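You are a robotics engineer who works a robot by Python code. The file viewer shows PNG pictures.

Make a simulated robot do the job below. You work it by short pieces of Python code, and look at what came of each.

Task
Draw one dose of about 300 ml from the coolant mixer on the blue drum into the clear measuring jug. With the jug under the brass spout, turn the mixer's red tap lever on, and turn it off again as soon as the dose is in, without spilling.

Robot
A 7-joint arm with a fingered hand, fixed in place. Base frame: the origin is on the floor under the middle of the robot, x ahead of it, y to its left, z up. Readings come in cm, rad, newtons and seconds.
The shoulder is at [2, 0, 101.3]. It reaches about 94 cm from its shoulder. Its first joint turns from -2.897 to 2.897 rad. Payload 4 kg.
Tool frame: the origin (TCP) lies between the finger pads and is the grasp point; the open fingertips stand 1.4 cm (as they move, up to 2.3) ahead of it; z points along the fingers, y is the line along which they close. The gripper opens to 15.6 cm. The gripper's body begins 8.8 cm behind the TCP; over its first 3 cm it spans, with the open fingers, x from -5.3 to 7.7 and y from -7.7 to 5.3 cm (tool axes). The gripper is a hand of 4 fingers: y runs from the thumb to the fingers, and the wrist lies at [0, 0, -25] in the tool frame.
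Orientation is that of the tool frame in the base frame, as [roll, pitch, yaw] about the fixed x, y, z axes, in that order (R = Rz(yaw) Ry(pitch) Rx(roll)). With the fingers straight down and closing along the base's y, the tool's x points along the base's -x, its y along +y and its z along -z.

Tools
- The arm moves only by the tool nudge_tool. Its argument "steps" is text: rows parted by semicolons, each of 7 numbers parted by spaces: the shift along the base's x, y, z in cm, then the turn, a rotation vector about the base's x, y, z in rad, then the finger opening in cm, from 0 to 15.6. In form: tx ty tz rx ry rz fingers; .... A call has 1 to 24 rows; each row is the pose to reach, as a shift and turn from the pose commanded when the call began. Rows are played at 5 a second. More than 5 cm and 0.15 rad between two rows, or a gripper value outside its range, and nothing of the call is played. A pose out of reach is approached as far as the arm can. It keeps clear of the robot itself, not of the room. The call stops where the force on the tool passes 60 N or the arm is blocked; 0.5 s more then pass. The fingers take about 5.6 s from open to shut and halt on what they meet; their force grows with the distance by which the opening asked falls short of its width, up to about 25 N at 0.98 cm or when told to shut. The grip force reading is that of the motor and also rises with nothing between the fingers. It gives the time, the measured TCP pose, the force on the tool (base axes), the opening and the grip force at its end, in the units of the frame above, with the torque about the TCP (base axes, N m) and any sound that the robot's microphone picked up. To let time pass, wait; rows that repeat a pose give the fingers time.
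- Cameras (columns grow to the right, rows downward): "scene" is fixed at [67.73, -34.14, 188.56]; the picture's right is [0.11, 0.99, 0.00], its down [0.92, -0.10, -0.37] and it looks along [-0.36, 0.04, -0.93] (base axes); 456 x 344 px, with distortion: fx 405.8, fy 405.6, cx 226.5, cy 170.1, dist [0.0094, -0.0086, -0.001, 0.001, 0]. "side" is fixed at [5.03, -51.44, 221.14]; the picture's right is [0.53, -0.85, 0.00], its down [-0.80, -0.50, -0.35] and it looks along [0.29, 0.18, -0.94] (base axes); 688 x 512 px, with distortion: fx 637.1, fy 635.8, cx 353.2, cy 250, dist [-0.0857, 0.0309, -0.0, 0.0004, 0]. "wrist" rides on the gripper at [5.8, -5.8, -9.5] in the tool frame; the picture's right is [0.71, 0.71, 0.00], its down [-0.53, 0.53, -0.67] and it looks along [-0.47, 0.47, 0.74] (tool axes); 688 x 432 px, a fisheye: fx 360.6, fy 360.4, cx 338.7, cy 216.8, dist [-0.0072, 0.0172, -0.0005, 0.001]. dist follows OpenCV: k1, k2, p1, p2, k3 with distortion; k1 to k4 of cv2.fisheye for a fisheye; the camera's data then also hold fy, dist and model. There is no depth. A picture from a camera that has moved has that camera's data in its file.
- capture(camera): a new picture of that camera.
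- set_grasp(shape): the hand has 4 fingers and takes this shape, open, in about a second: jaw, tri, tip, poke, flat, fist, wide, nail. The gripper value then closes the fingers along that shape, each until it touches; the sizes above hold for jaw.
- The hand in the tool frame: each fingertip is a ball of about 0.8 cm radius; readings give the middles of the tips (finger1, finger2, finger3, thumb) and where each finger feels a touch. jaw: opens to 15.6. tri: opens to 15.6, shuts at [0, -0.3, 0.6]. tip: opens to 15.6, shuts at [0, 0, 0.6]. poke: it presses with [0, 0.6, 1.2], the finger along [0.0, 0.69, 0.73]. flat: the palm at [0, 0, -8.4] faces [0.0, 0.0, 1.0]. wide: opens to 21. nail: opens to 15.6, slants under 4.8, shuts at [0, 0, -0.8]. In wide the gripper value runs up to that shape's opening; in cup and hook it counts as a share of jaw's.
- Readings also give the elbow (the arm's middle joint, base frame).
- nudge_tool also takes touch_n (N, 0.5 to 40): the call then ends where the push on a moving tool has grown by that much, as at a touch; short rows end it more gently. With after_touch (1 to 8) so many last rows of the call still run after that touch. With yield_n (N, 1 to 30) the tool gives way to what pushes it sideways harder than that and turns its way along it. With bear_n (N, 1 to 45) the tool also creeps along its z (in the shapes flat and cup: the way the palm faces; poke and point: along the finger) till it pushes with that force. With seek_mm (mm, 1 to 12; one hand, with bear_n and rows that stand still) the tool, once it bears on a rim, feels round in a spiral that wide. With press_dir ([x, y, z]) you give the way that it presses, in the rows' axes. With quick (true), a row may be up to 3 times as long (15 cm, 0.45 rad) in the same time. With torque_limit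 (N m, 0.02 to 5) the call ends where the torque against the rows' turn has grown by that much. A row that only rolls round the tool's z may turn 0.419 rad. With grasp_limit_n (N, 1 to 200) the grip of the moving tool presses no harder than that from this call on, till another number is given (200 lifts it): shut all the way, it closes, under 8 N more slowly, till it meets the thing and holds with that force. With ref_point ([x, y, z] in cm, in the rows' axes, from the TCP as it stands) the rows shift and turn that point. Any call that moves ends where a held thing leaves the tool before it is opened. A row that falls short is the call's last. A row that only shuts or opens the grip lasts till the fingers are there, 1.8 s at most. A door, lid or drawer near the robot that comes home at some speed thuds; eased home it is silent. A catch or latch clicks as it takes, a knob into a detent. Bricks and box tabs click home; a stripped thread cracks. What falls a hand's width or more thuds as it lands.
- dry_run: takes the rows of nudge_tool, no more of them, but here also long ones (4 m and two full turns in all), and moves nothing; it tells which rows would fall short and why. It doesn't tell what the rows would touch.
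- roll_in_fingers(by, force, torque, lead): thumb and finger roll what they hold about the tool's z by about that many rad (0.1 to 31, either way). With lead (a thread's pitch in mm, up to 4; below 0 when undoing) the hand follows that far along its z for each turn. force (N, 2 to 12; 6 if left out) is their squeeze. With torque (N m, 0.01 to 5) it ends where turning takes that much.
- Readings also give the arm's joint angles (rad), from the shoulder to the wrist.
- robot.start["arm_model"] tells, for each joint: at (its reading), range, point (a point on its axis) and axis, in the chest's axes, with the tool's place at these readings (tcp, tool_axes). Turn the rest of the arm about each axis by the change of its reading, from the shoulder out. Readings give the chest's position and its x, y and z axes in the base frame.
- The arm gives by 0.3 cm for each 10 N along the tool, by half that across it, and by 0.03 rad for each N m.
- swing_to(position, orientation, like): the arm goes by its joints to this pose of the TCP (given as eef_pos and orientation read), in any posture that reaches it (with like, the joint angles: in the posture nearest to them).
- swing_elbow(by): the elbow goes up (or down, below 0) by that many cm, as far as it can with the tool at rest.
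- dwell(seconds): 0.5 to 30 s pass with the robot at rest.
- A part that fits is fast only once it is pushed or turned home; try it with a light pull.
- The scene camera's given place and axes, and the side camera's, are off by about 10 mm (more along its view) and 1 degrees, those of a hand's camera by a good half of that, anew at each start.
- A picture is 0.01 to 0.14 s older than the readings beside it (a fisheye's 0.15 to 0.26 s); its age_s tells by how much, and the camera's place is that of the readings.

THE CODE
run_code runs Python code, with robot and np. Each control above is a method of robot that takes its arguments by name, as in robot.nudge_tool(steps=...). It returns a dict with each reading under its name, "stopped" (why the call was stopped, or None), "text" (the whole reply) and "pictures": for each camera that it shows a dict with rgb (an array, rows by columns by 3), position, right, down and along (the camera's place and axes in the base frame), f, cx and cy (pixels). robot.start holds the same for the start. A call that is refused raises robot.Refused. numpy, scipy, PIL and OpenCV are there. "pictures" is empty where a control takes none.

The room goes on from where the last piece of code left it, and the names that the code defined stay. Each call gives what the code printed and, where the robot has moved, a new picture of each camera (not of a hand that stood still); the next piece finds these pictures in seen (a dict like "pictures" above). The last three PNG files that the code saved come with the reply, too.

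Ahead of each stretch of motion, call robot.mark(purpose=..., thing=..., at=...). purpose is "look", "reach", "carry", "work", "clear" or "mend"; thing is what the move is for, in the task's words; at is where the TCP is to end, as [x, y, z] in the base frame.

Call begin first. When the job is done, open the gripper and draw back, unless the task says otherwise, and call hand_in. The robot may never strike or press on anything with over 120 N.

Request:
begin()

```text
The code runs in /workdir/runs/start0.
t: 0.0
eef_pos: [40.9, 0.74, 123.23]
orientation: [-3.141, 0.001, 3.141]
ft_force: [0.6, -0.3, -0.7]
ft_torque: [0.03, 0.01, -0.01]
grip_width: 15.6
grip_force: 0.1
shape: jaw
fingertips: [[8.56, 0.01, 0.64], [0.1, 8.69, 0.61], [-8.59, 0.02, 0.62], [0.0, -8.61, 0.62]]
joint angles: [-1.976, -0.442, -1.386, 1.218, 2.669, -1.967, 1.984]
elbow: [10.65, -10.8, 131.19]
chest position: [0.04, 0.05, 101.28]
chest axes: [[1.0, 0.0, 0.0], [0.0, 1.0, 0.0], [0.0, 0.0, 1.0]]
at 0 s; pictures: scene, wrist, side
```

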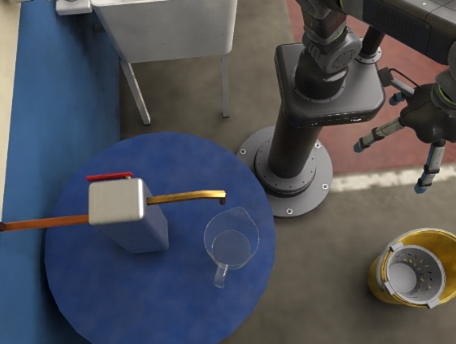

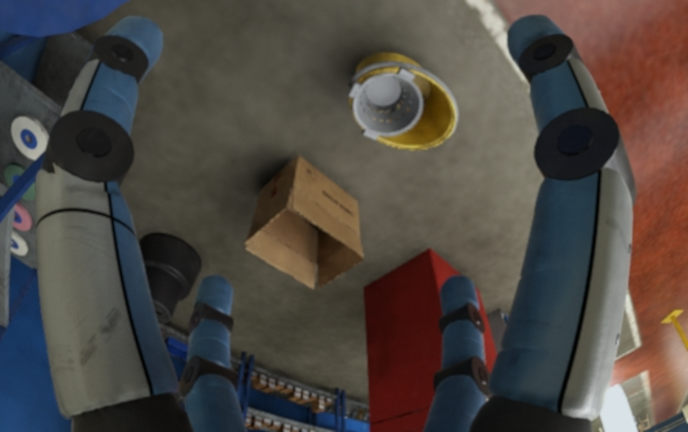

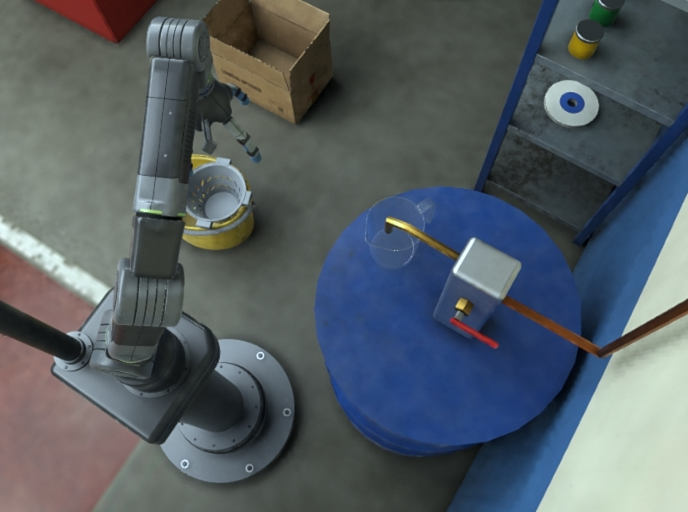

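```python
import cv2
from PIL import Image
print(robot.start.keys())
print(robot.start['text'])
print(robot.start['arm_model'])
P=robot.start['pictures']
for k,v in P.items():
    print(k,{a:b for a,b in v.items() if a!='rgb'})
def crop(p,box,s,name):
    im=Image.fromarray(p['rgb']).crop(box)
    im=im.resize((im.width*s,im.height*s),Image.BICUBIC)
    im.save(name)
crop(P['scene'],(70,150,280,310),5,'a.png')
crop(P['side'],(345,180,545,370),5,'b.png')
```

```text
dict_keys(['stopped', 'text', 't', 'eef_pos', 'orientation', 'ft_force', 'ft_torque', 'grip_width', 'grip_force', 'shape', 'fingertips', 'joint angles', 'elbow', 'chest position', 'chest axes', 'pictures', 'arm_model'])
t: 0.0
eef_pos: [40.9, 0.74, 123.23]
orientation: [-3.141, 0.001, 3.141]
ft_force: [0.6, -0.3, -0.7]
ft_torque: [0.03, 0.01, -0.01]
grip_width: 15.6
grip_force: 0.1
shape: jaw
fingertips: [[8.56, 0.01, 0.64], [0.1, 8.69, 0.61], [-8.59, 0.02, 0.62], [0.0, -8.61, 0.62]]
joint angles: [-1.976, -0.442, -1.386, 1.218, 2.669, -1.967, 1.984]
elbow: [10.65, -10.8, 131.19]
chest position: [0.04, 0.05, 101.28]
chest axes: [[1.0, 0.0, 0.0], [0.0, 1.0, 0.0], [0.0, 0.0, 1.0]]
{'at': [-1.97501, -0.44139, -1.38509, 1.21841, 2.66826, -1.96629, 1.98496], 'range': [[-2.86234, 2.86234], [-1.46608, 2.05949], [-2.56563, 2.56563], [0.03491, 2.56563], [-2.86234, 2.86234], [-2.00713, 0.95993], [-3.00197, 3.00197]], 'point': [[2.0, 0.0, -16.47], [2.0, 0.0, 0.0], [3.64, -3.84, 8.83], [10.6, -10.78, 29.74], [19.95, -8.52, 37.3], [40.87, 0.68, 46.87], [40.88, 0.68, 39.87]], 'axis': [[0.0, 0.0, -1.0], [-0.9194, -0.3933, 0.0], [0.168, -0.3928, 0.9041], [-0.5192, 0.7444, 0.4199], [0.8445, 0.3713, 0.386], [0.4022, -0.9155, 0.0007], [0.0011, -0.0003, -1.0]], 'slides': [False, False, False, False, False, False, False], 'tcp':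 [40.9, 0.67, 21.83], 'tool_axes': [[-1.0, 0.0002, -0.0011], [0.0002, 1.0, -0.0003], [0.0011, -0.0003, -1.0]]}
scene {'position': array([ 67.73, -34.14, 188.56]), 'right': array([0.109, 0.994, 0.   ]), 'down': array([ 0.9247, -0.1014, -0.3668]), 'along': array([-0.3647,  0.04  , -0.9303]), 'f': 405.8, 'cx': 226.5, 'cy': 170.1, 'fy': 405.6, 'dist': array([ 0.0094, -0.0086, -0.001 ,  0.001 ,  0.    ]), 'model': 'radial', 'age_s': 0.113}
wrist {'position': array([ 35.08,  -5.04, 132.87]), 'right': array([-7.063e-01,  7.079e-01, -4.000e-04]), 'down': array([0.5266, 0.5258, 0.6679]), 'along': array([ 0.4729,  0.4716, -0.7442]), 'f': 360.6, 'cx': 338.7, 'cy': 216.8, 'fy': 360.4, 'dist': array([-0.0072,  0.0172, -0.0005,  0.001 ]), 'model': 'fisheye', 'age_s': 0.225}
side {'position': array([  5.03, -51.44, 221.14]), 'right': array([ 0.5288, -0.8487,  0.    ]), 'down': array([-0.7966, -0.4963, -0.3452]), 'along': array([ 0.2929,  0.1825, -0.9385]), 'f': 637.1, 'cx': 353.2, 'cy': 250.0, 'fy': 635.8, 'dist': array([-0.0857,  0.0309, -0.    ,  0.0004,  0.    ]), 'model': 'radial', 'age_s': 0.136}
at 0 s; pictures: a.png, b.png
```

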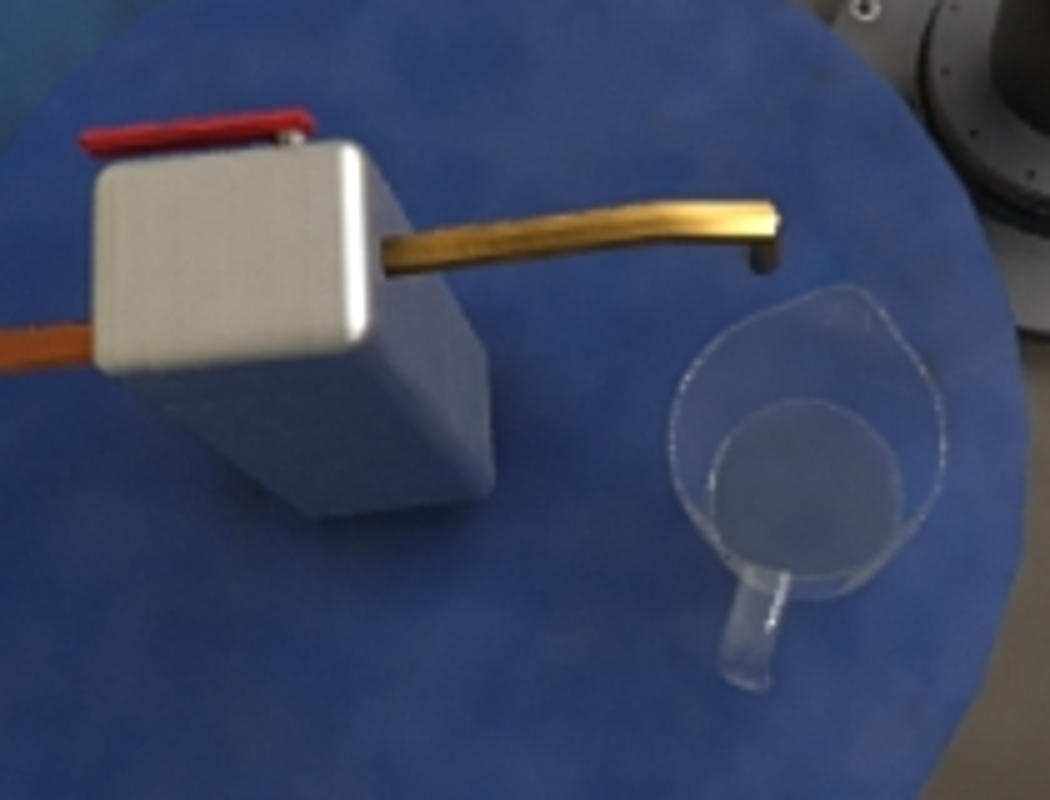

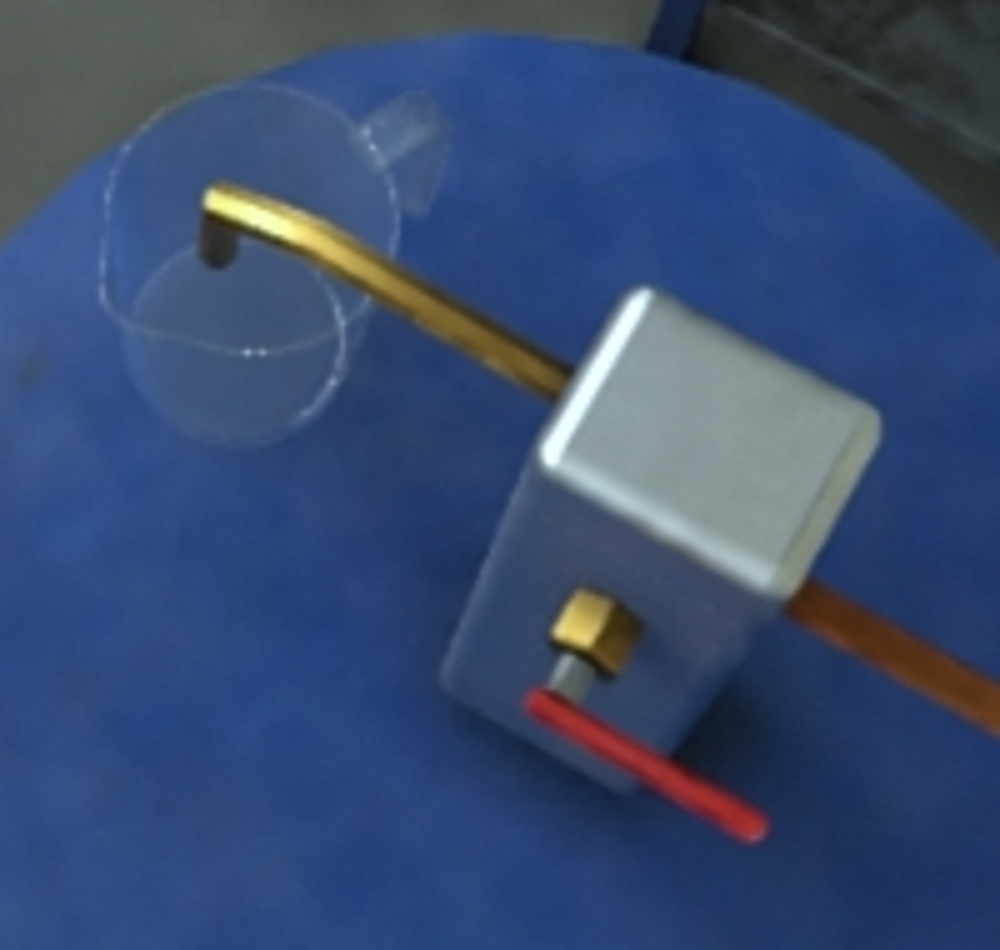

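```python
def Kof(p): return np.array([[p['f'],0,p['cx']],[0,p.get('fy',p['f']),p['cy']],[0,0,1.]])
def Rof(p): return np.array([p['right'],p['down'],p['along']])
def ray(p,u,v):
    pts=np.array([[[u,v]]],float)
    if p['model']=='fisheye': n=cv2.fisheye.undistortPoints(pts,Kof(p),np.array(p['dist'],float))
    else: n=cv2.undistortPoints(pts,Kof(p),np.array(p['dist'],float))
    d=Rof(p).T@np.array([n[0,0,0],n[0,0,1],1.]); return np.array(p['position'],float),d/np.linalg.norm(d)
def proj(p,X):
    X=np.atleast_2d(np.array(X,float)); c=(X-p['position'])@Rof(p).T
    if p['model']=='fisheye': uv,_=cv2.fisheye.projectPoints(c[None],np.zeros(3),np.zeros(3),Kof(p),np.array(p['dist'],float))
    else: uv,_=cv2.projectPoints(c,np.zeros(3),np.zeros(3),Kof(p),np.array(p['dist'],float))
    return uv.reshape(-1,2)
def tri(rs):
    A=np.zeros((3,3));b=np.zeros(3)
    for o,d in rs:
        M=np.eye(3)-np.outer(d,d);A+=M;b+=M@o
    X=np.linalg.solve(A,b)
    return X,[float(np.linalg.norm(np.cross(X-o,d))) for o,d in rs]
def onz(p,u,v,z):
    o,d=ray(p,u,v); return o+d*(z-o[2])/d[2]
def avg(cam,n=8):
    ims=[]
    for i in range(n):
        r=robot.capture(camera=cam); p=r['pictures'][cam]; ims.append(p['rgb'].astype(float))
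    q=dict(p); q['f32']=np.mean(ims,0); q['rgb']=np.clip(q['f32']+.5,0,255).astype(np.uint8); print(cam,'noise',np.std(ims,0).mean(), r.get('t'))
    return q
S0=avg('scene');D0=avg('side')
def sc(x,y): return (70+(x+.5)/5-.5,150+(y+.5)/5-.5)
def sd(x,y): return (345+(x+.5)/5-.5,180+(y+.5)/5-.5)
for n,a,b in [('nozzle tip',(764,262),(217,255)),('spout end top',(772,215),(215,200)),('lever tip',(84,143),(765,830)),('lever root',(313,122),(529,698)),
 ('jug bottom',(805,497),(235,343)),('jug lip',(848,287),(104,300)),('handle root',(765,575),(372,148)),('handle corner',(745,688),(430,105)),
 ('top c1',(355,145),(543,462)),('top c2',(362,352),(643,290)),('top c3',(100,368),(880,415)),('top c4',(100,168),(783,595)),('base c1',(487,350),(442,685))]:
    X,e=tri([ray(S0,*sc(*a)),ray(D0,*sd(*b))]); print(n,X.round(2),np.round(e,2))
crop(S0,(190,180,275,295),9,'a.png')
crop(D0,(355,185,445,275),11,'b.png')
crop(D0,(430,280,510,360),12,'c.png')
```

```text
scene noise 0.6904076371886639 None
side noise 0.7225006655357114 None
nozzle tip [ 45.   -33.16 113.62] [0.76 0.76]
spout end top [ 44.84 -32.84 118.74] [0.79 0.79]
lever tip [ 36.81 -59.93 112.41] [1.01 1.01]
lever root [ 36.78 -50.74 112.16] [0.91 0.91]
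jug bottom [ 50.12 -32.13  91.39] [0.95 0.95]
jug lip [ 44.04 -29.35 105.77] [0.53 0.53]
handle root [ 55.53 -34.46 104.68] [0.9 0.9]
handle corner [ 59.56 -35.47 102.24] [0.62 0.62]
top c1 [ 41.45 -47.33 121.14] [0.8 0.8]
top c2 [ 48.86 -47.33 120.61] [0.7 0.7]
top c3 [ 48.69 -56.14 121.34] [0.8 0.8]
top c4 [ 41.44 -56.23 121.37] [0.81 0.81]
base c1 [ 41.37 -47.09  91.5 ] [1.22 1.22]
at 0 s; pictures: a.png, b.png, c.png
```

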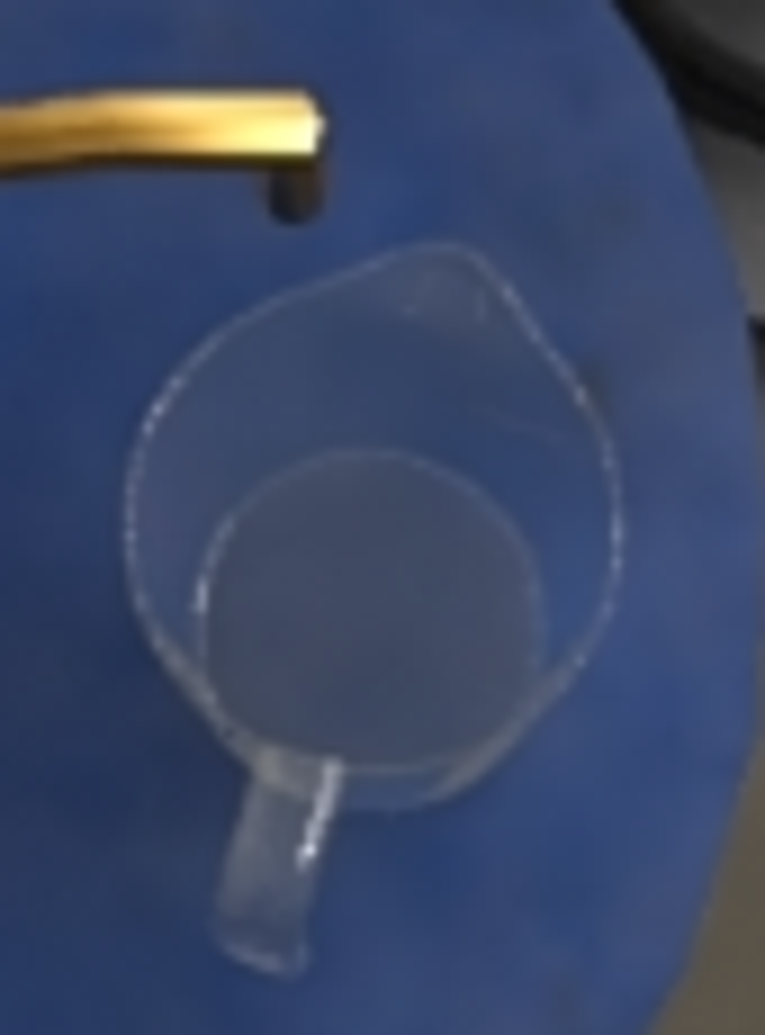

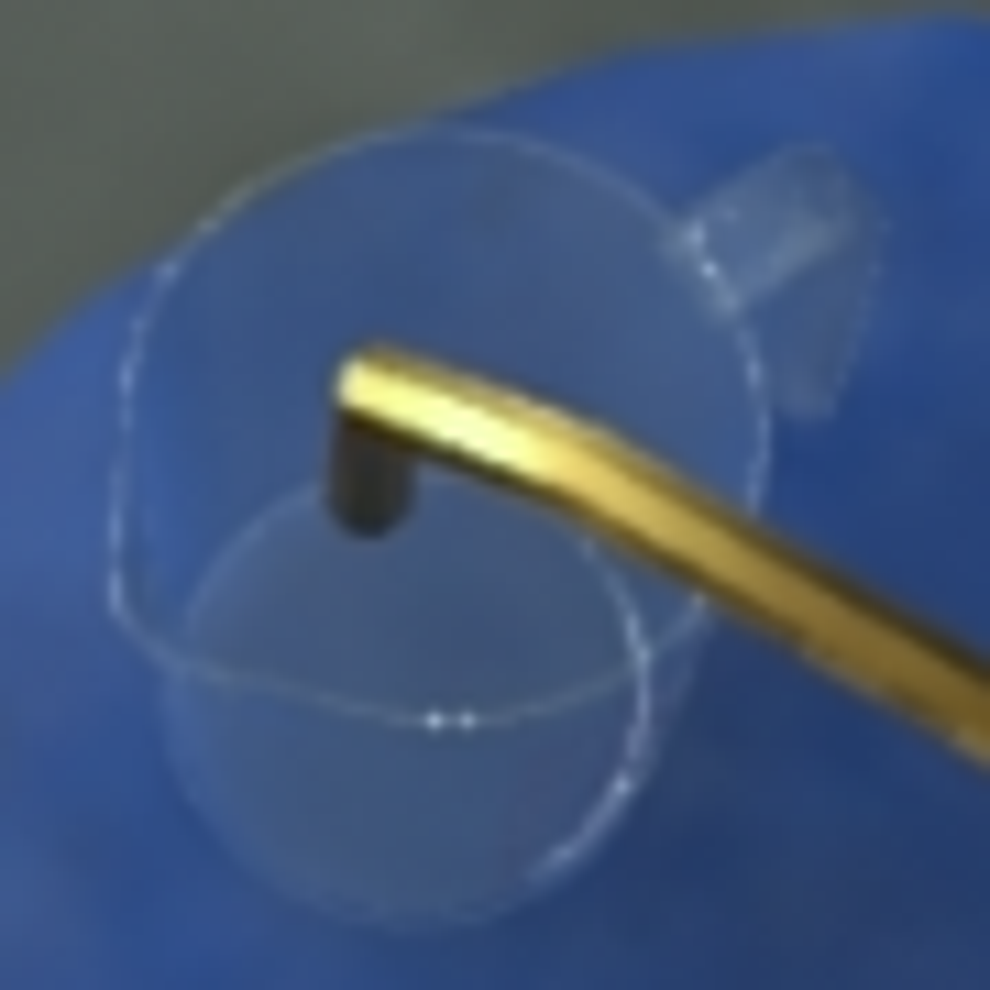

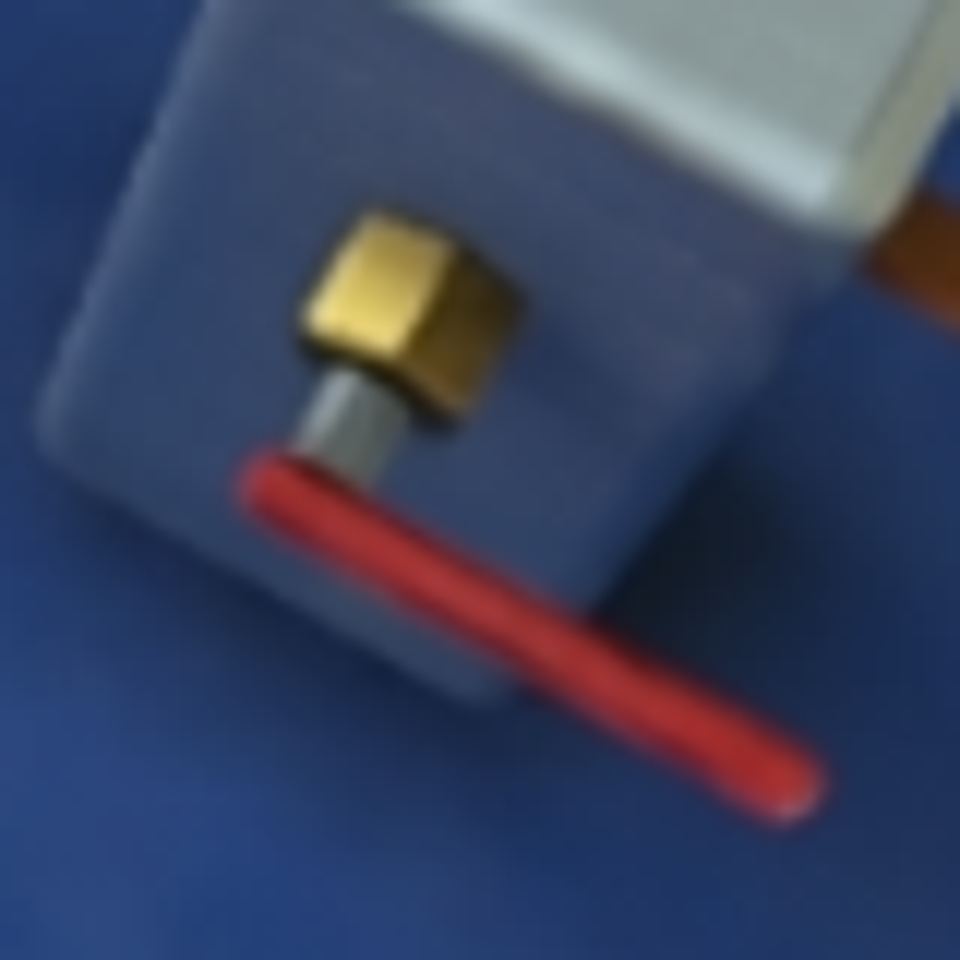

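```python
from scipy.spatial.transform import Rotation as Rot
from PIL import ImageDraw
def Rm(r): return Rot.from_euler('xyz',r['orientation']).as_matrix()
def tips(r): return np.array(r['eef_pos'])+np.array(r['fingertips'])@Rm(r).T
def show(p,box,s,name,pts=None,lines=None,gamma=1.0,grid=None):
    a=p['rgb']
    if gamma!=1.0: a=(255*(a/255.)**gamma).astype(np.uint8)
    im=Image.fromarray(a).crop(box); im=im.resize((im.width*s,im.height*s),Image.BICUBIC); d=ImageDraw.Draw(im)
    T=lambda uv:((uv[0]-box[0]+.5)*s-.5,(uv[1]-box[1]+.5)*s-.5)
    if pts is not None:
        for uv in proj(p,pts):
            x,y=T(uv); d.ellipse([x-3,y-3,x+3,y+3],outline=(255,255,0))
    if lines is not None:
        for L in lines: d.line([T(uv) for uv in proj(p,L)],fill=(0,255,0),width=1)
    im.save(name)
r0=robot.start
print(tips(r0))
show(S0,(340,60,456,210),7,'a.png',tips(r0),gamma=.7)
show(D0,(180,60,290,180),9,'b.png',tips(r0),gamma=.7)
def circ(c,r,n=60):
    t=np.linspace(0,2*np.pi,n); return np.array(c)+r*np.c_[np.cos(t),np.sin(t),0*t]
show(D0,(140,320,320,500),5,'c.png',[[2,0,0],[0,0,0]],[circ([2,0,1],24)],gamma=.8)
```

```text
[[ 32.34065149   0.75469343 122.58143451]
 [ 40.80576516   9.42969433 122.61475026]
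 [ 49.49062584   0.75454129 122.61857856]
 [ 40.89551193  -7.87036479 122.61510316]]
at 0 s; pictures: a.png, b.png, c.png
```

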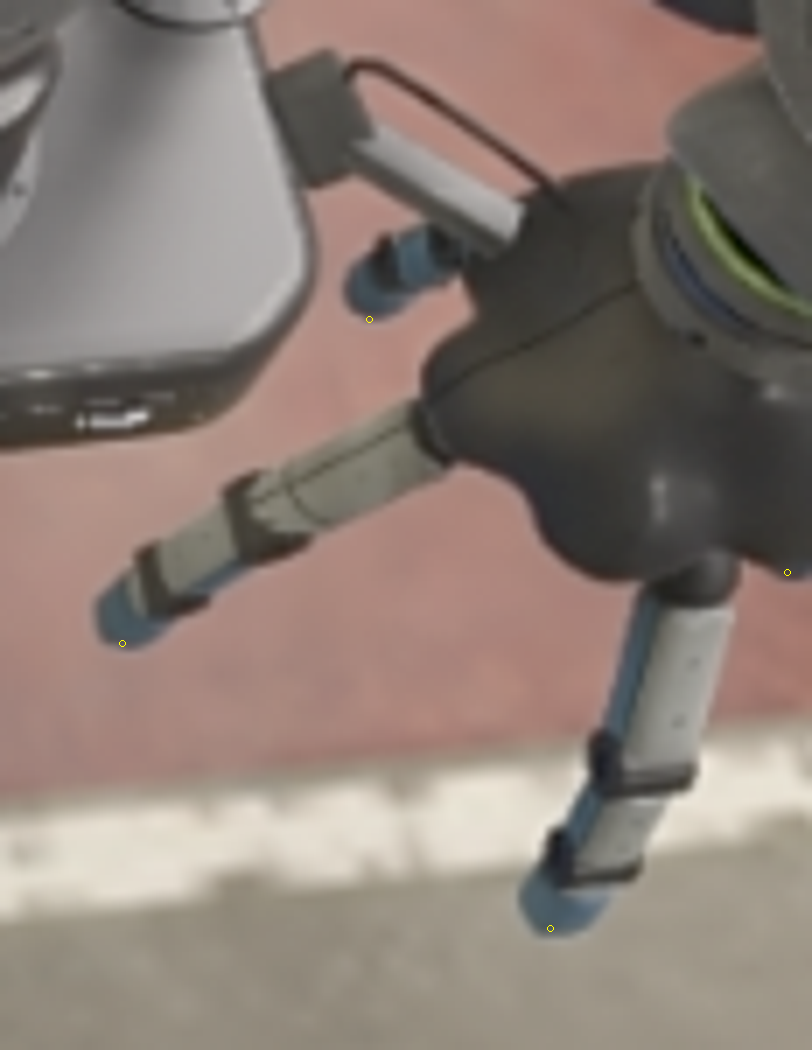

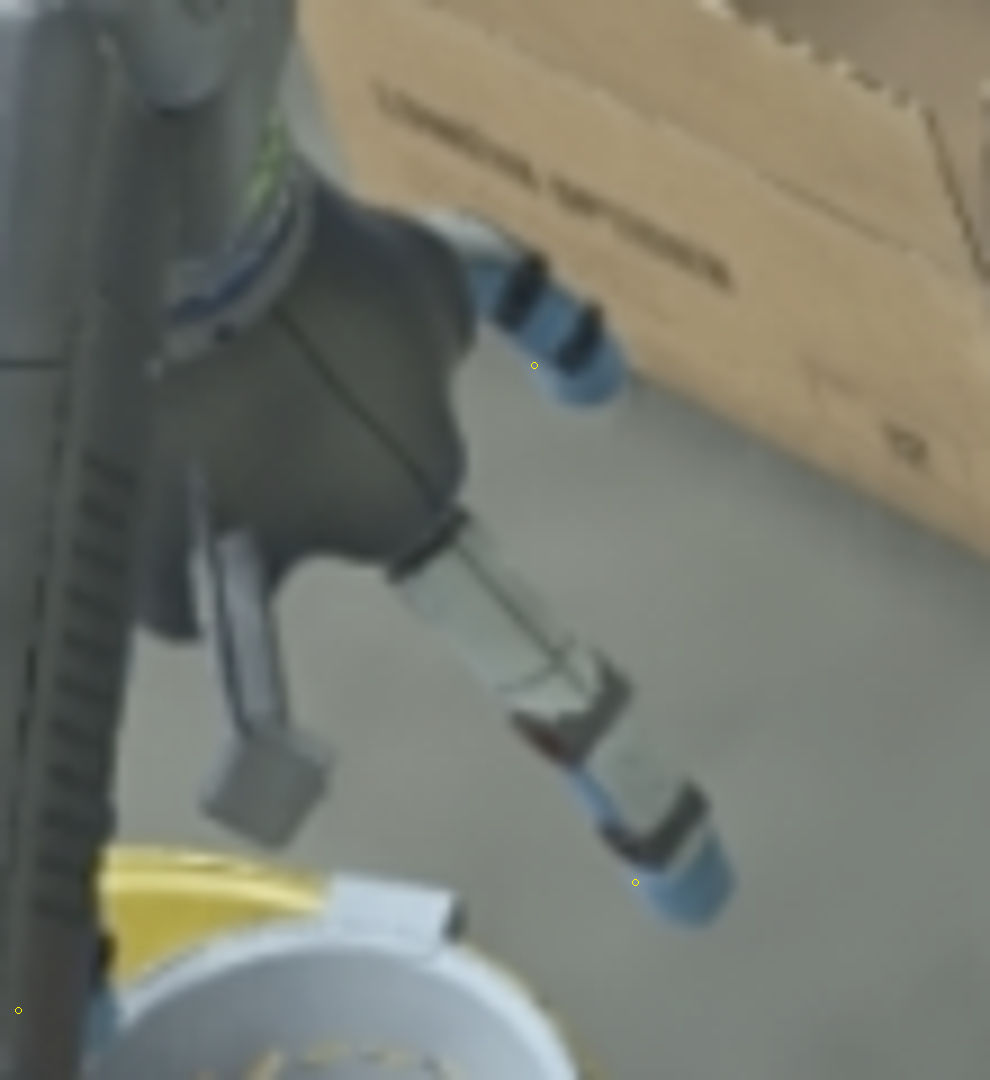

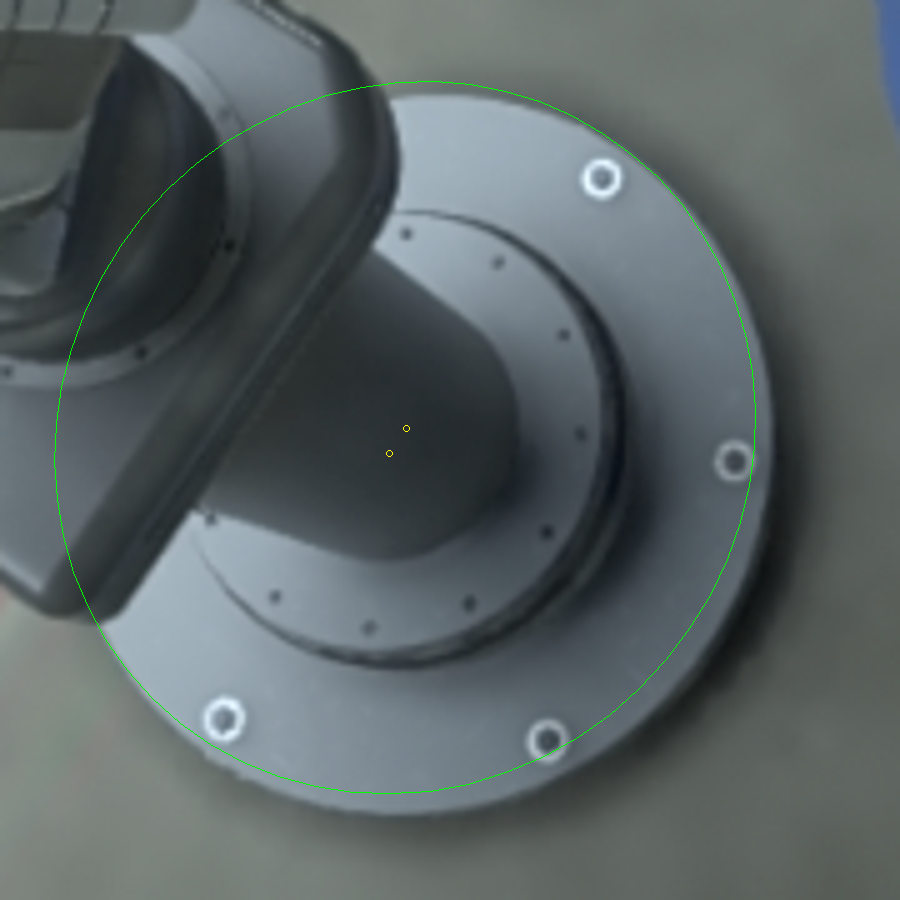

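```python
W0=avg('wrist',4)
show(S0,(225,115,345,225),8,'a.png',[[0,0,0]],gamma=.8)
show(W0,(0,0,688,432),2,'b.png',tips(r0),gamma=.8)
show(S0,(0,0,456,344),3,'c.png',gamma=.8)
for x,y in [(602,178),(735,461),(547,740),(224,719)]:
    X=onz(D0,140+(x+.5)/5-.5,320+(y+.5)/5-.5,2.5); print(X.round(1),np.hypot(*X[:2]),np.degrees(np.arctan2(X[1],X[0])))
```

```text
wrist noise 5.051393329298484 None
[23.2 -2.1  2.5] 23.310394580364484 -5.169206560913088
[ 12.1 -20.6   2.5] 23.917817412680137 -59.61124648979875
[ -9.6 -20.2   2.5] 22.36325602529562 -115.33291561916117
[-20.   -1.4   2.5] 20.05477834408718 -176.01591778472618
at 0 s; pictures: a.png, b.png, c.png
```

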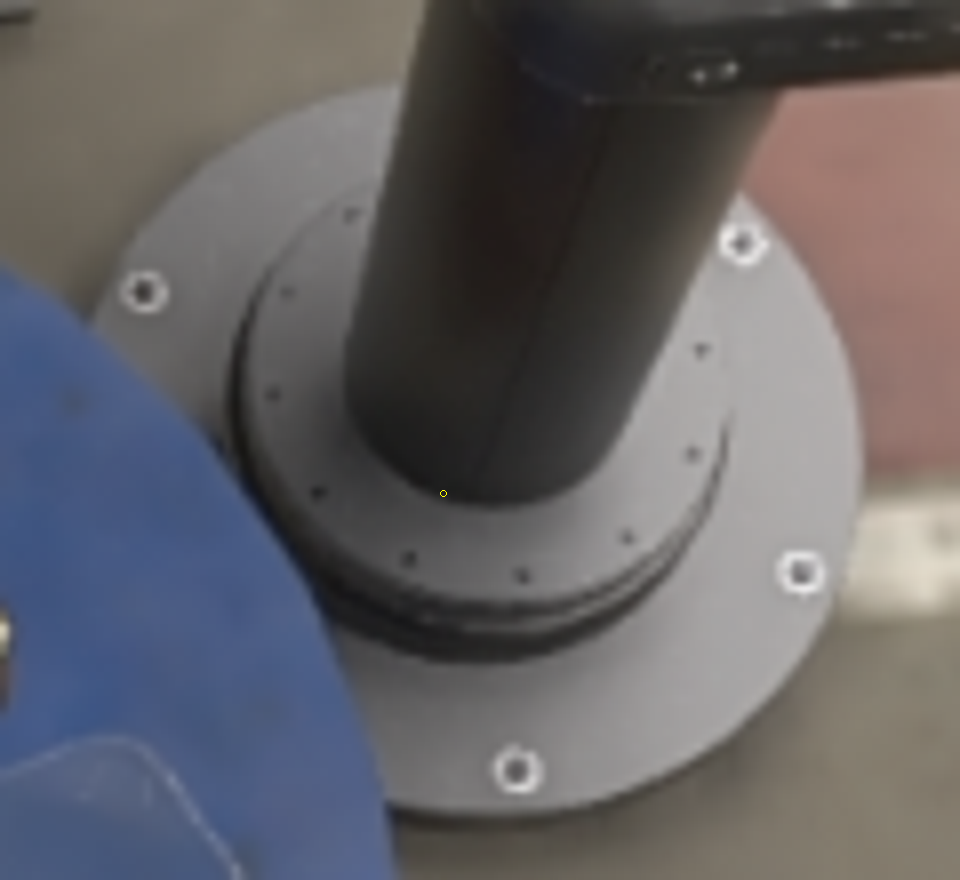

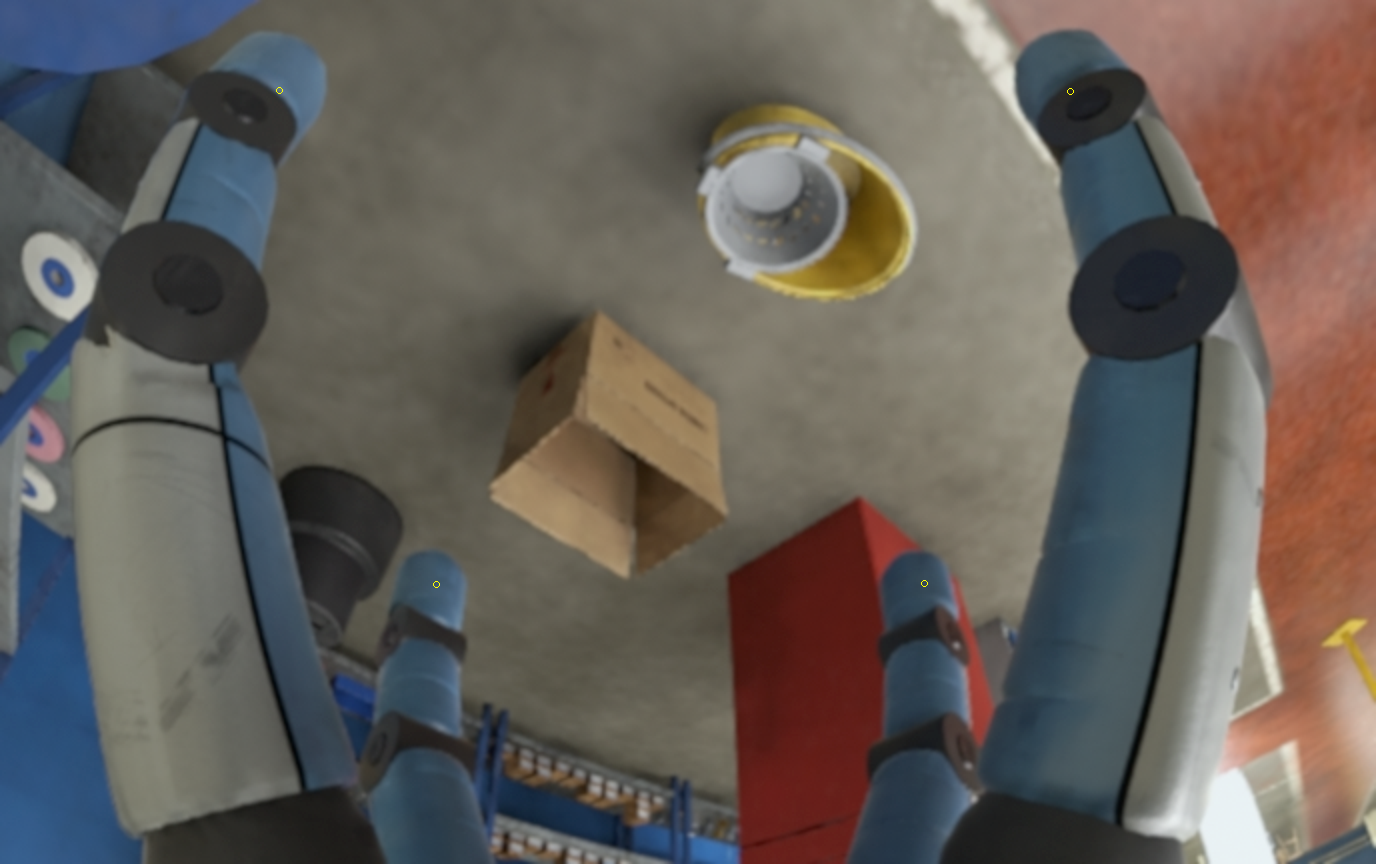

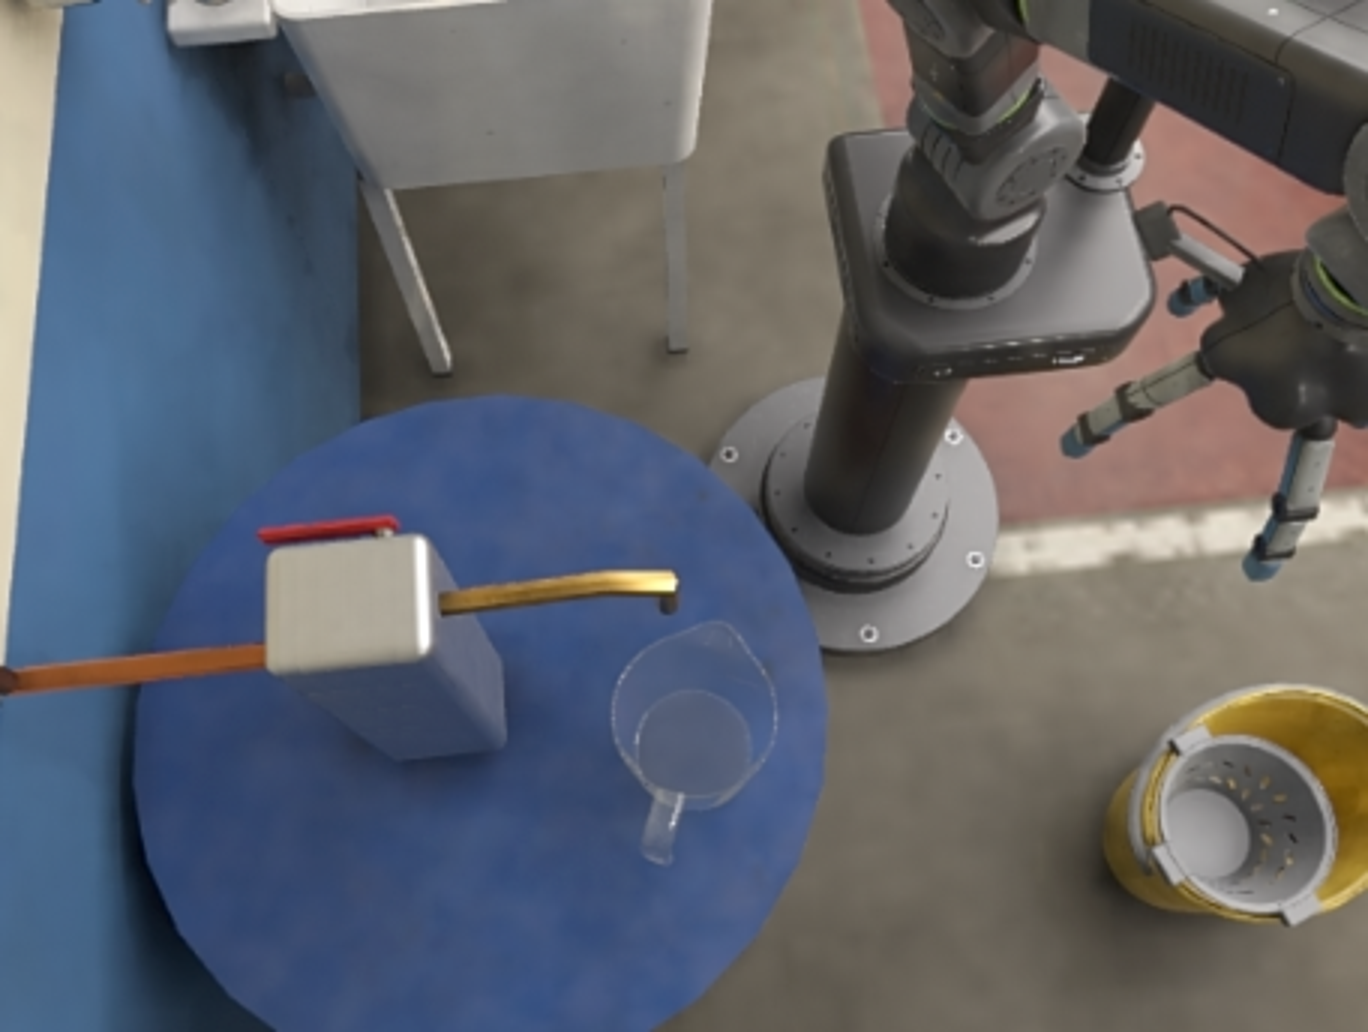

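```python
from scipy.optimize import least_squares
def U(x0,y0,s): return lambda x,y:(x0+(x+.5)/s-.5,y0+(y+.5)/s-.5)
def corr(p,c):
    q=dict(p); R0=Rof(p); u,_,vt=np.linalg.svd(R0); R0=u@vt
    R=Rot.from_rotvec(c[3:6]).as_matrix()@R0
    q['position']=np.array(p['position'])+R0.T@c[:3]; q['right'],q['down'],q['along']=R; return q
views={'S':('scene',S0),'D':('side',D0),'W0':('wrist',W0)}
known=[] # (view, X, uv, sigma)
T0=tips(r0); a=U(340,60,7); b=U(180,60,9)
known+= [('S',T0[0],a(375,291),.5),('S',T0[3],a(127,618),.5),('S',T0[2],a(555,903),.5),('D',T0[2],b(586,372),.6),('D',T0[3],b(693,887),.6)]
w=U(0,0,2)
known+= [('W0',T0[3],w(277,79),3),('W0',T0[0],w(1066,78),3),('W0',T0[2],w(435,579),2),('W0',T0[1],w(917,579),2)]
a=U(225,115,8); b=U(140,320,5)
bolts=[('S',0,a(517,770)),('S',60,a(801,572)),('S',120,a(742,242)),('S',-120,a(144,291)),('D',0,b(602,178)),('D',-60,b(735,461)),('D',-120,b(547,740)),('D',180,b(224,719))]
ties={}
for n,a_,b_,s in [('nozzle',(764,260),(217,251),.6),('lever tip',(92,143),(752,826),.7),('lever root',(305,122),(538,703),.7),
 ('jug bottom',(805,497),(235,343),.6),('jug lip',(848,287),(104,300),.7),
 ('top c1',(355,145),(543,462),1),('top c2',(362,352),(643,290),1),('top c3',(100,368),(880,415),1),('top c4',(100,168),(783,595),1),('base c1',(487,350),(442,685),1)]:
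    ties[n]=[('S',sc(*a_),s),('D',sd(*b_),s)]
ties['pipe elbow']=[('S',(1.5,226.5),1.5),('D',(600,352),1.5)]
def bundle(verbose=True):
    names=list(ties); X0=[tri([ray(views[v][1],*uv) for v,uv,s in ties[n]])[0] for n in names]
    ci={'scene':0,'side':6,'wrist':12}
    def res(x):
        C={k:corr(p,x[ci[c]:ci[c]+6]) for k,(c,p) in views.items()}
        out=[x[0:6]/[.6,.6,1.,.01,.01,.01],x[6:12]/[.6,.6,1.,.01,.01,.01],x[12:18]/[.3,.3,.5,.006,.006,.006]]
        for v,X,uv,s in known: out.append((proj(C[v],X)[0]-uv)/s)
        for v,an,uv in bolts: out.append((proj(C[v],[x[18]*np.cos(np.radians(an)),x[18]*np.sin(np.radians(an)),x[19]])[0]-uv)/.4)
        out.append([(x[19]-2.5)/1.5])
        for i,n in enumerate(names):
            for v,uv,s in ties[n]: out.append((proj(C[v],x[20+3*i:23+3*i])[0]-uv)/s)
        return np.concatenate(out)
    so=least_squares(res,np.r_[np.zeros(18),21.5,2.5,np.ravel(X0)],x_scale='jac',loss='soft_l1',f_scale=2); x=so.x
    CC={c:x[i:i+6] for c,i in ci.items()}; Pt={n:x[20+3*i:23+3*i] for i,n in enumerate(names)}
    if verbose:
        np.set_printoptions(suppress=True,linewidth=160)
        print({k:v.round(3) for k,v in CC.items()},x[18:20],'rms',np.sqrt(np.mean(so.fun**2)),'max',abs(so.fun).max())
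        for n in Pt: print(n,Pt[n].round(2))
    return CC,Pt
CC,Pt=bundle()
S=corr(S0,CC['scene']);D=corr(D0,CC['side'])
def fitcirc(obs,x0):
    def res(x): return [np.linalg.norm(onz(p,*uv,x[2])[:2]-x[:2])-x[3] for p,uv in obs]
    so=least_squares(res,x0); return so.x.round(2),np.std(so.fun).round(3)
a=U(190,180,9);b=U(355,185,11)
rimS=[a(*q) for q in [(128,520),(155,415),(215,338),(617,540),(605,450),(580,660),(480,750),(380,770),(145,625)]]
rimD=[b(*q) for q in [(128,380),(168,268),(210,225),(310,155),(440,128),(580,155),(755,372),(765,450),(700,602),(600,685),(467,720),(433,720)]]
botS=[a(*q) for q in [(370,452),(280,480),(225,530),(201,600),(470,490),(530,570),(543,640),(390,808)]]
botD=[b(*q) for q in [(645,690),(625,783),(560,858),(590,545),(250,530),(185,625),(420,925),(250,860),(170,740)]]
print('rim',fitcirc([(S,u) for u in rimS]+[(D,u) for u in rimD],[50,-32,105,6]))
print('bot',fitcirc([(S,u) for u in botS]+[(D,u) for u in botD],[50,-32,91,5]))
c=U(0,0,3)
drS=[c(*q) for q in [(500,394),(360,422),(200,560),(135,750),(240,1000),(828,720),(780,900),(710,462),(790,570)]]
drD=[(443,186),(315,305),(330,255),(582,325),(560,250),(500,200),(440,446),(360,408)]
print('drum',fitcirc([(S,u) for u in drS]+[(D,u) for u in drD],[48,-52,91,29]))
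print('wall',onz(S,*c(359,200),0),onz(S,*c(360,410),0),onz(D,450,508,0))
print('sink legs',onz(S,*c(440,373),0),onz(S,*c(678,350),0))
```

```text
{'scene': array([ 0.456, -0.154, -0.347,  0.017,  0.008,  0.014]), 'side': array([ 0.885, -0.215,  0.051,  0.001,  0.016,  0.006]), 'wrist': array([ 0.079,  0.167,  0.018,  0.   , -0.001,  0.001])} [21.6313027   3.15479896] rms 0.6623014268919989 max 2.147909501381256
nozzle [ 45.52 -32.57 111.93]
lever tip [ 37.5  -59.63 110.34]
lever root [ 37.37 -50.98 110.22]
jug bottom [ 50.92 -31.28  87.93]
jug lip [ 44.54 -28.58 103.32]
top c1 [ 42.03 -47.12 119.56]
top c2 [ 49.56 -47.03 118.98]
top c3 [ 49.5  -56.   119.79]
top c4 [ 42.15 -56.17 119.84]
base c1 [ 42.13 -46.83  88.25]
pipe elbow [ 46.14 -76.05 110.72]
rim (array([ 50.95, -31.32, 102.74,   5.84]), np.float64(0.045))
bot (array([ 51.01, -31.25,  88.05,   4.8 ]), np.float64(0.102))
drum (array([ 45.77, -48.56,  87.94,  28.82]), np.float64(0.271))
wall [-69.03703165 -80.43565777   0.        ] [-26.42797341 -80.35204542   0.        ] [ 13.80004026 -80.77995256   0.        ]
sink legs [-32.21831807 -66.53707466   0.        ] [-32.773576   -25.08651722   0.        ]
at 0 s; pictures: none, as the robot has not moved
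```

```python
robot.mark(purpose="reach",thing="clear measuring jug",at=[50.5,-30.5,99.0])
r=robot.set_grasp(shape='tip'); print(r['text'])
AM=robot.start['arm_model']
def FK(q):
    T=np.eye(4); pts=[]
    for i in range(7):
        p=np.array(AM['point'][i]);ax=np.array(AM['axis'][i]);ax/=np.linalg.norm(ax)
        pts.append((T@np.r_[p,1])[:3]+[0,0,101.3])
        R=Rot.from_rotvec(ax*(q[i]-AM['at'][i])).as_matrix(); M=np.eye(4);M[:3,:3]=R;M[:3,3]=p-R@p; T=T@M
    return (T@np.r_[AM['tcp'],1])[:3]+[0,0,101.3],T[:3,:3]@np.array(AM['tool_axes']).T,np.array(pts)
W=corr(W0,CC['wrist']); R0=Rm(r0); p0=np.array(r0['eef_pos'])
for uv in [w(188,284),w(243,103),w(245,805)]:
    o,d=ray(W,*uv); o=R0.T@(o-p0); d=R0.T@d; print(o+d*(1.0-o[0])/d[0])
```

```text
t: 0.9
eef_pos: [40.9, 0.74, 123.23]
orientation: [-3.141, 0.001, 3.141]
ft_force: [-0.1, -0.9, -0.3]
ft_torque: [-0.01, -0.01, 0.0]
grip_width: 15.61
grip_force: 0.0
shape: tip
fingertips: [[11.24, 0.0, -0.89], [0.1, 8.69, 0.61], [-11.14, 0.01, -0.9], [0.0, -8.61, 0.62]]
joint angles: [-1.976, -0.442, -1.386, 1.218, 2.669, -1.967, 1.984]
elbow: [10.65, -10.8, 131.19]
chest position: [0.04, 0.05, 101.28]
chest axes: [[1.0, 0.0, 0.0], [0.0, 1.0, 0.0], [0.0, 0.0, 1.0]]
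[ 1.         -6.88085398 -5.00903755]
[ 1.         -8.07604682 -2.08251419]
[ 1.         -4.66184023 -8.66079987]
at 1 s; pictures: scene, wrist, side
```

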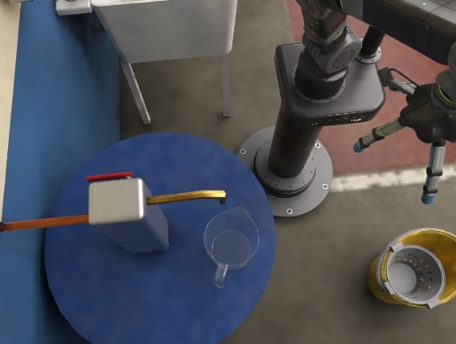

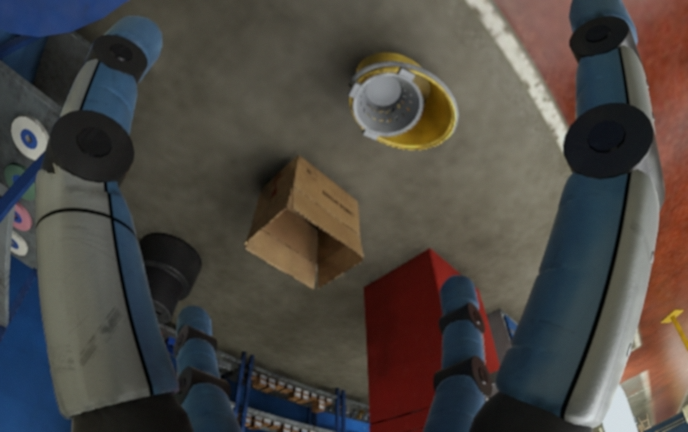

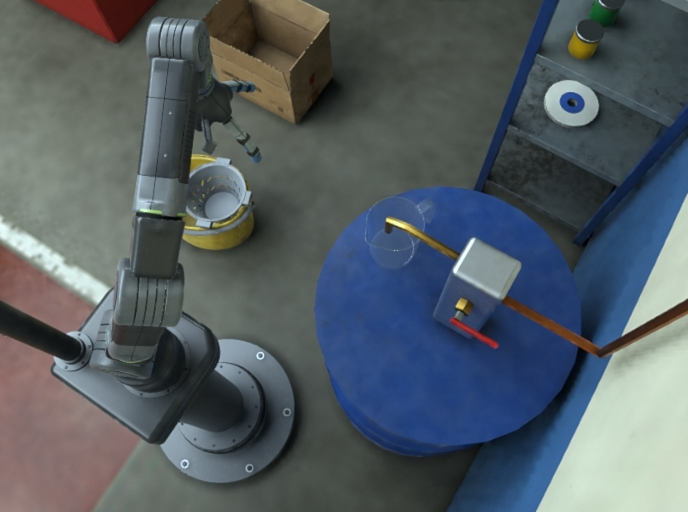

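```python
FB=np.array([4.0,-10.0]); FJ=np.array([[4,-10],[6.9,-5.0],[8.1,-2.1],[8.6,.6]]); FR=[1.2,1.1,.95,.8]
def finger(lat):
    L=np.linalg.norm(FJ[3]-FB); a=np.arcsin((lat-4)/L)-np.arcsin(4.6/L); M=np.array([[np.cos(a),np.sin(a)],[-np.sin(a),np.cos(a)]])
    J=(FJ-FB)@M.T+FB; out=[]
    for i in range(3):
        for t in np.linspace(0,1,8): out.append([*(J[i]*(1-t)+J[i+1]*t),FR[i]*(1-t)+FR[i+1]*t])
    return np.array(out)
def hand(op):
    f=finger(op/2+.8); s=finger(11.2); z=0*f[:,0]; H={}
    H['f1']=np.c_[s[:,0],z,s[:,1:]];H['f3']=np.c_[-s[:,0],z,s[:,1:]];H['f2']=np.c_[z,f[:,0],f[:,1:]];H['th']=np.c_[z,-f[:,0],f[:,1:]]
    H['palm']=np.array([[r*np.cos(t),r*np.sin(t),zz,.3] for r in (0,1.5,3,4,5) for t in np.linspace(0,6.28,20) for zz in (-8.7,-11,-13,-17,-21,-25)])
    H['cam']=np.array([[6.3,-6.3,-10.3,2.4]]); return H
def dseg(P,a,b):
    a=np.array(a,float);b=np.array(b,float);t=np.clip((P-a)@(b-a)/((b-a)@(b-a)),0,1);return np.linalg.norm(P-a-t[:,None]*(b-a),axis=1)
def dbox(P,lo,hi): return np.linalg.norm(np.maximum(np.maximum(np.array(lo)-P,P-np.array(hi)),0),axis=1)
def clear(p,R,op,jug):
    out={}
    for k,h in hand(op).items():
        Q=p+h[:,:3]@R.T; rr=h[:,3]
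        rad=np.linalg.norm(Q[:,:2]-jug,axis=1)
        ds={'drum':Q[:,2]-88,'jug':dseg(np.c_[rad,Q[:,2]],[4.9,88],[5.95,102.8]),
            'spout':np.minimum(dseg(Q,[45.5,-32.6,112.2],[45.5,-32.6,117]),dseg(Q,[45.5,-32.6,117],[45.7,-47,116]))-.8,
            'mixer':dbox(Q,[41.7,-56.6,88],[49.9,-46.5,120])}
        for n,d in ds.items(): out[k+'-'+n]=round(float((d-rr).min()),1)
    return dict(sorted(out.items(),key=lambda t:t[1])[:7])
def Rgr(az,th):
    az=np.radians(az);th=np.radians(th);h=-np.array([np.cos(az),np.sin(az),0]);Z=np.array([0,0,1.])
    z=h*np.cos(th)-Z*np.sin(th);x=h*np.sin(th)+Z*np.cos(th);return np.c_[x,np.cross(z,x),z]
J0=np.array([50.97,-31.3]);J1=np.array([45.5,-32.6])
for th in (35,40,45,50):
  for hz in (97.5,98.5):
    R=Rgr(120,th);p=np.r_[J1,hz]-1.3*R[:,2]; print(th,hz,clear(p,R,15.6,J1))
```

```text
35 97.5 {'f3-drum': 0.8, 'f2-jug': 1.7, 'th-jug': 1.7, 'palm-jug': 1.8, 'f1-spout': 2.0, 'f3-jug': 2.5, 'f1-jug': 3.4}
35 98.5 {'f1-spout': 1.0, 'f2-jug': 1.6, 'th-jug': 1.6, 'f3-drum': 1.8, 'f3-jug': 2.4, 'palm-jug': 2.4, 'f1-jug': 4.4}
40 97.5 {'f2-jug': 1.4, 'th-jug': 1.4, 'f3-drum': 1.6, 'palm-jug': 1.7, 'f1-spout': 2.0, 'f3-jug': 3.1, 'f1-jug': 3.8}
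40 98.5 {'f1-spout': 1.0, 'f2-jug': 1.4, 'th-jug': 1.4, 'palm-jug': 2.4, 'f3-drum': 2.6, 'f3-jug': 3.0, 'palm-spout': 4.5}
45 97.5 {'f2-jug': 1.1, 'th-jug': 1.1, 'palm-jug': 1.8, 'f1-spout': 2.0, 'f3-drum': 2.4, 'f1-jug': 3.4, 'f3-jug': 3.6}
45 98.5 {'f1-spout': 1.0, 'f2-jug': 1.2, 'th-jug': 1.2, 'palm-jug': 2.5, 'f3-drum': 3.4, 'f3-jug': 3.5, 'palm-spout': 3.6}
50 97.5 {'f2-jug': 0.8, 'th-jug': 0.8, 'palm-jug': 1.8, 'f1-spout': 1.9, 'f1-jug': 3.0, 'f3-drum': 3.2, 'f3-jug': 3.2}
50 98.5 {'f1-spout': 0.9, 'f2-jug': 1.0, 'th-jug': 1.0, 'palm-jug': 2.6, 'palm-spout': 2.7, 'f3-jug': 3.4, 'cam-spout': 3.7}
at 1 s; pictures: none, as the robot has not moved
```

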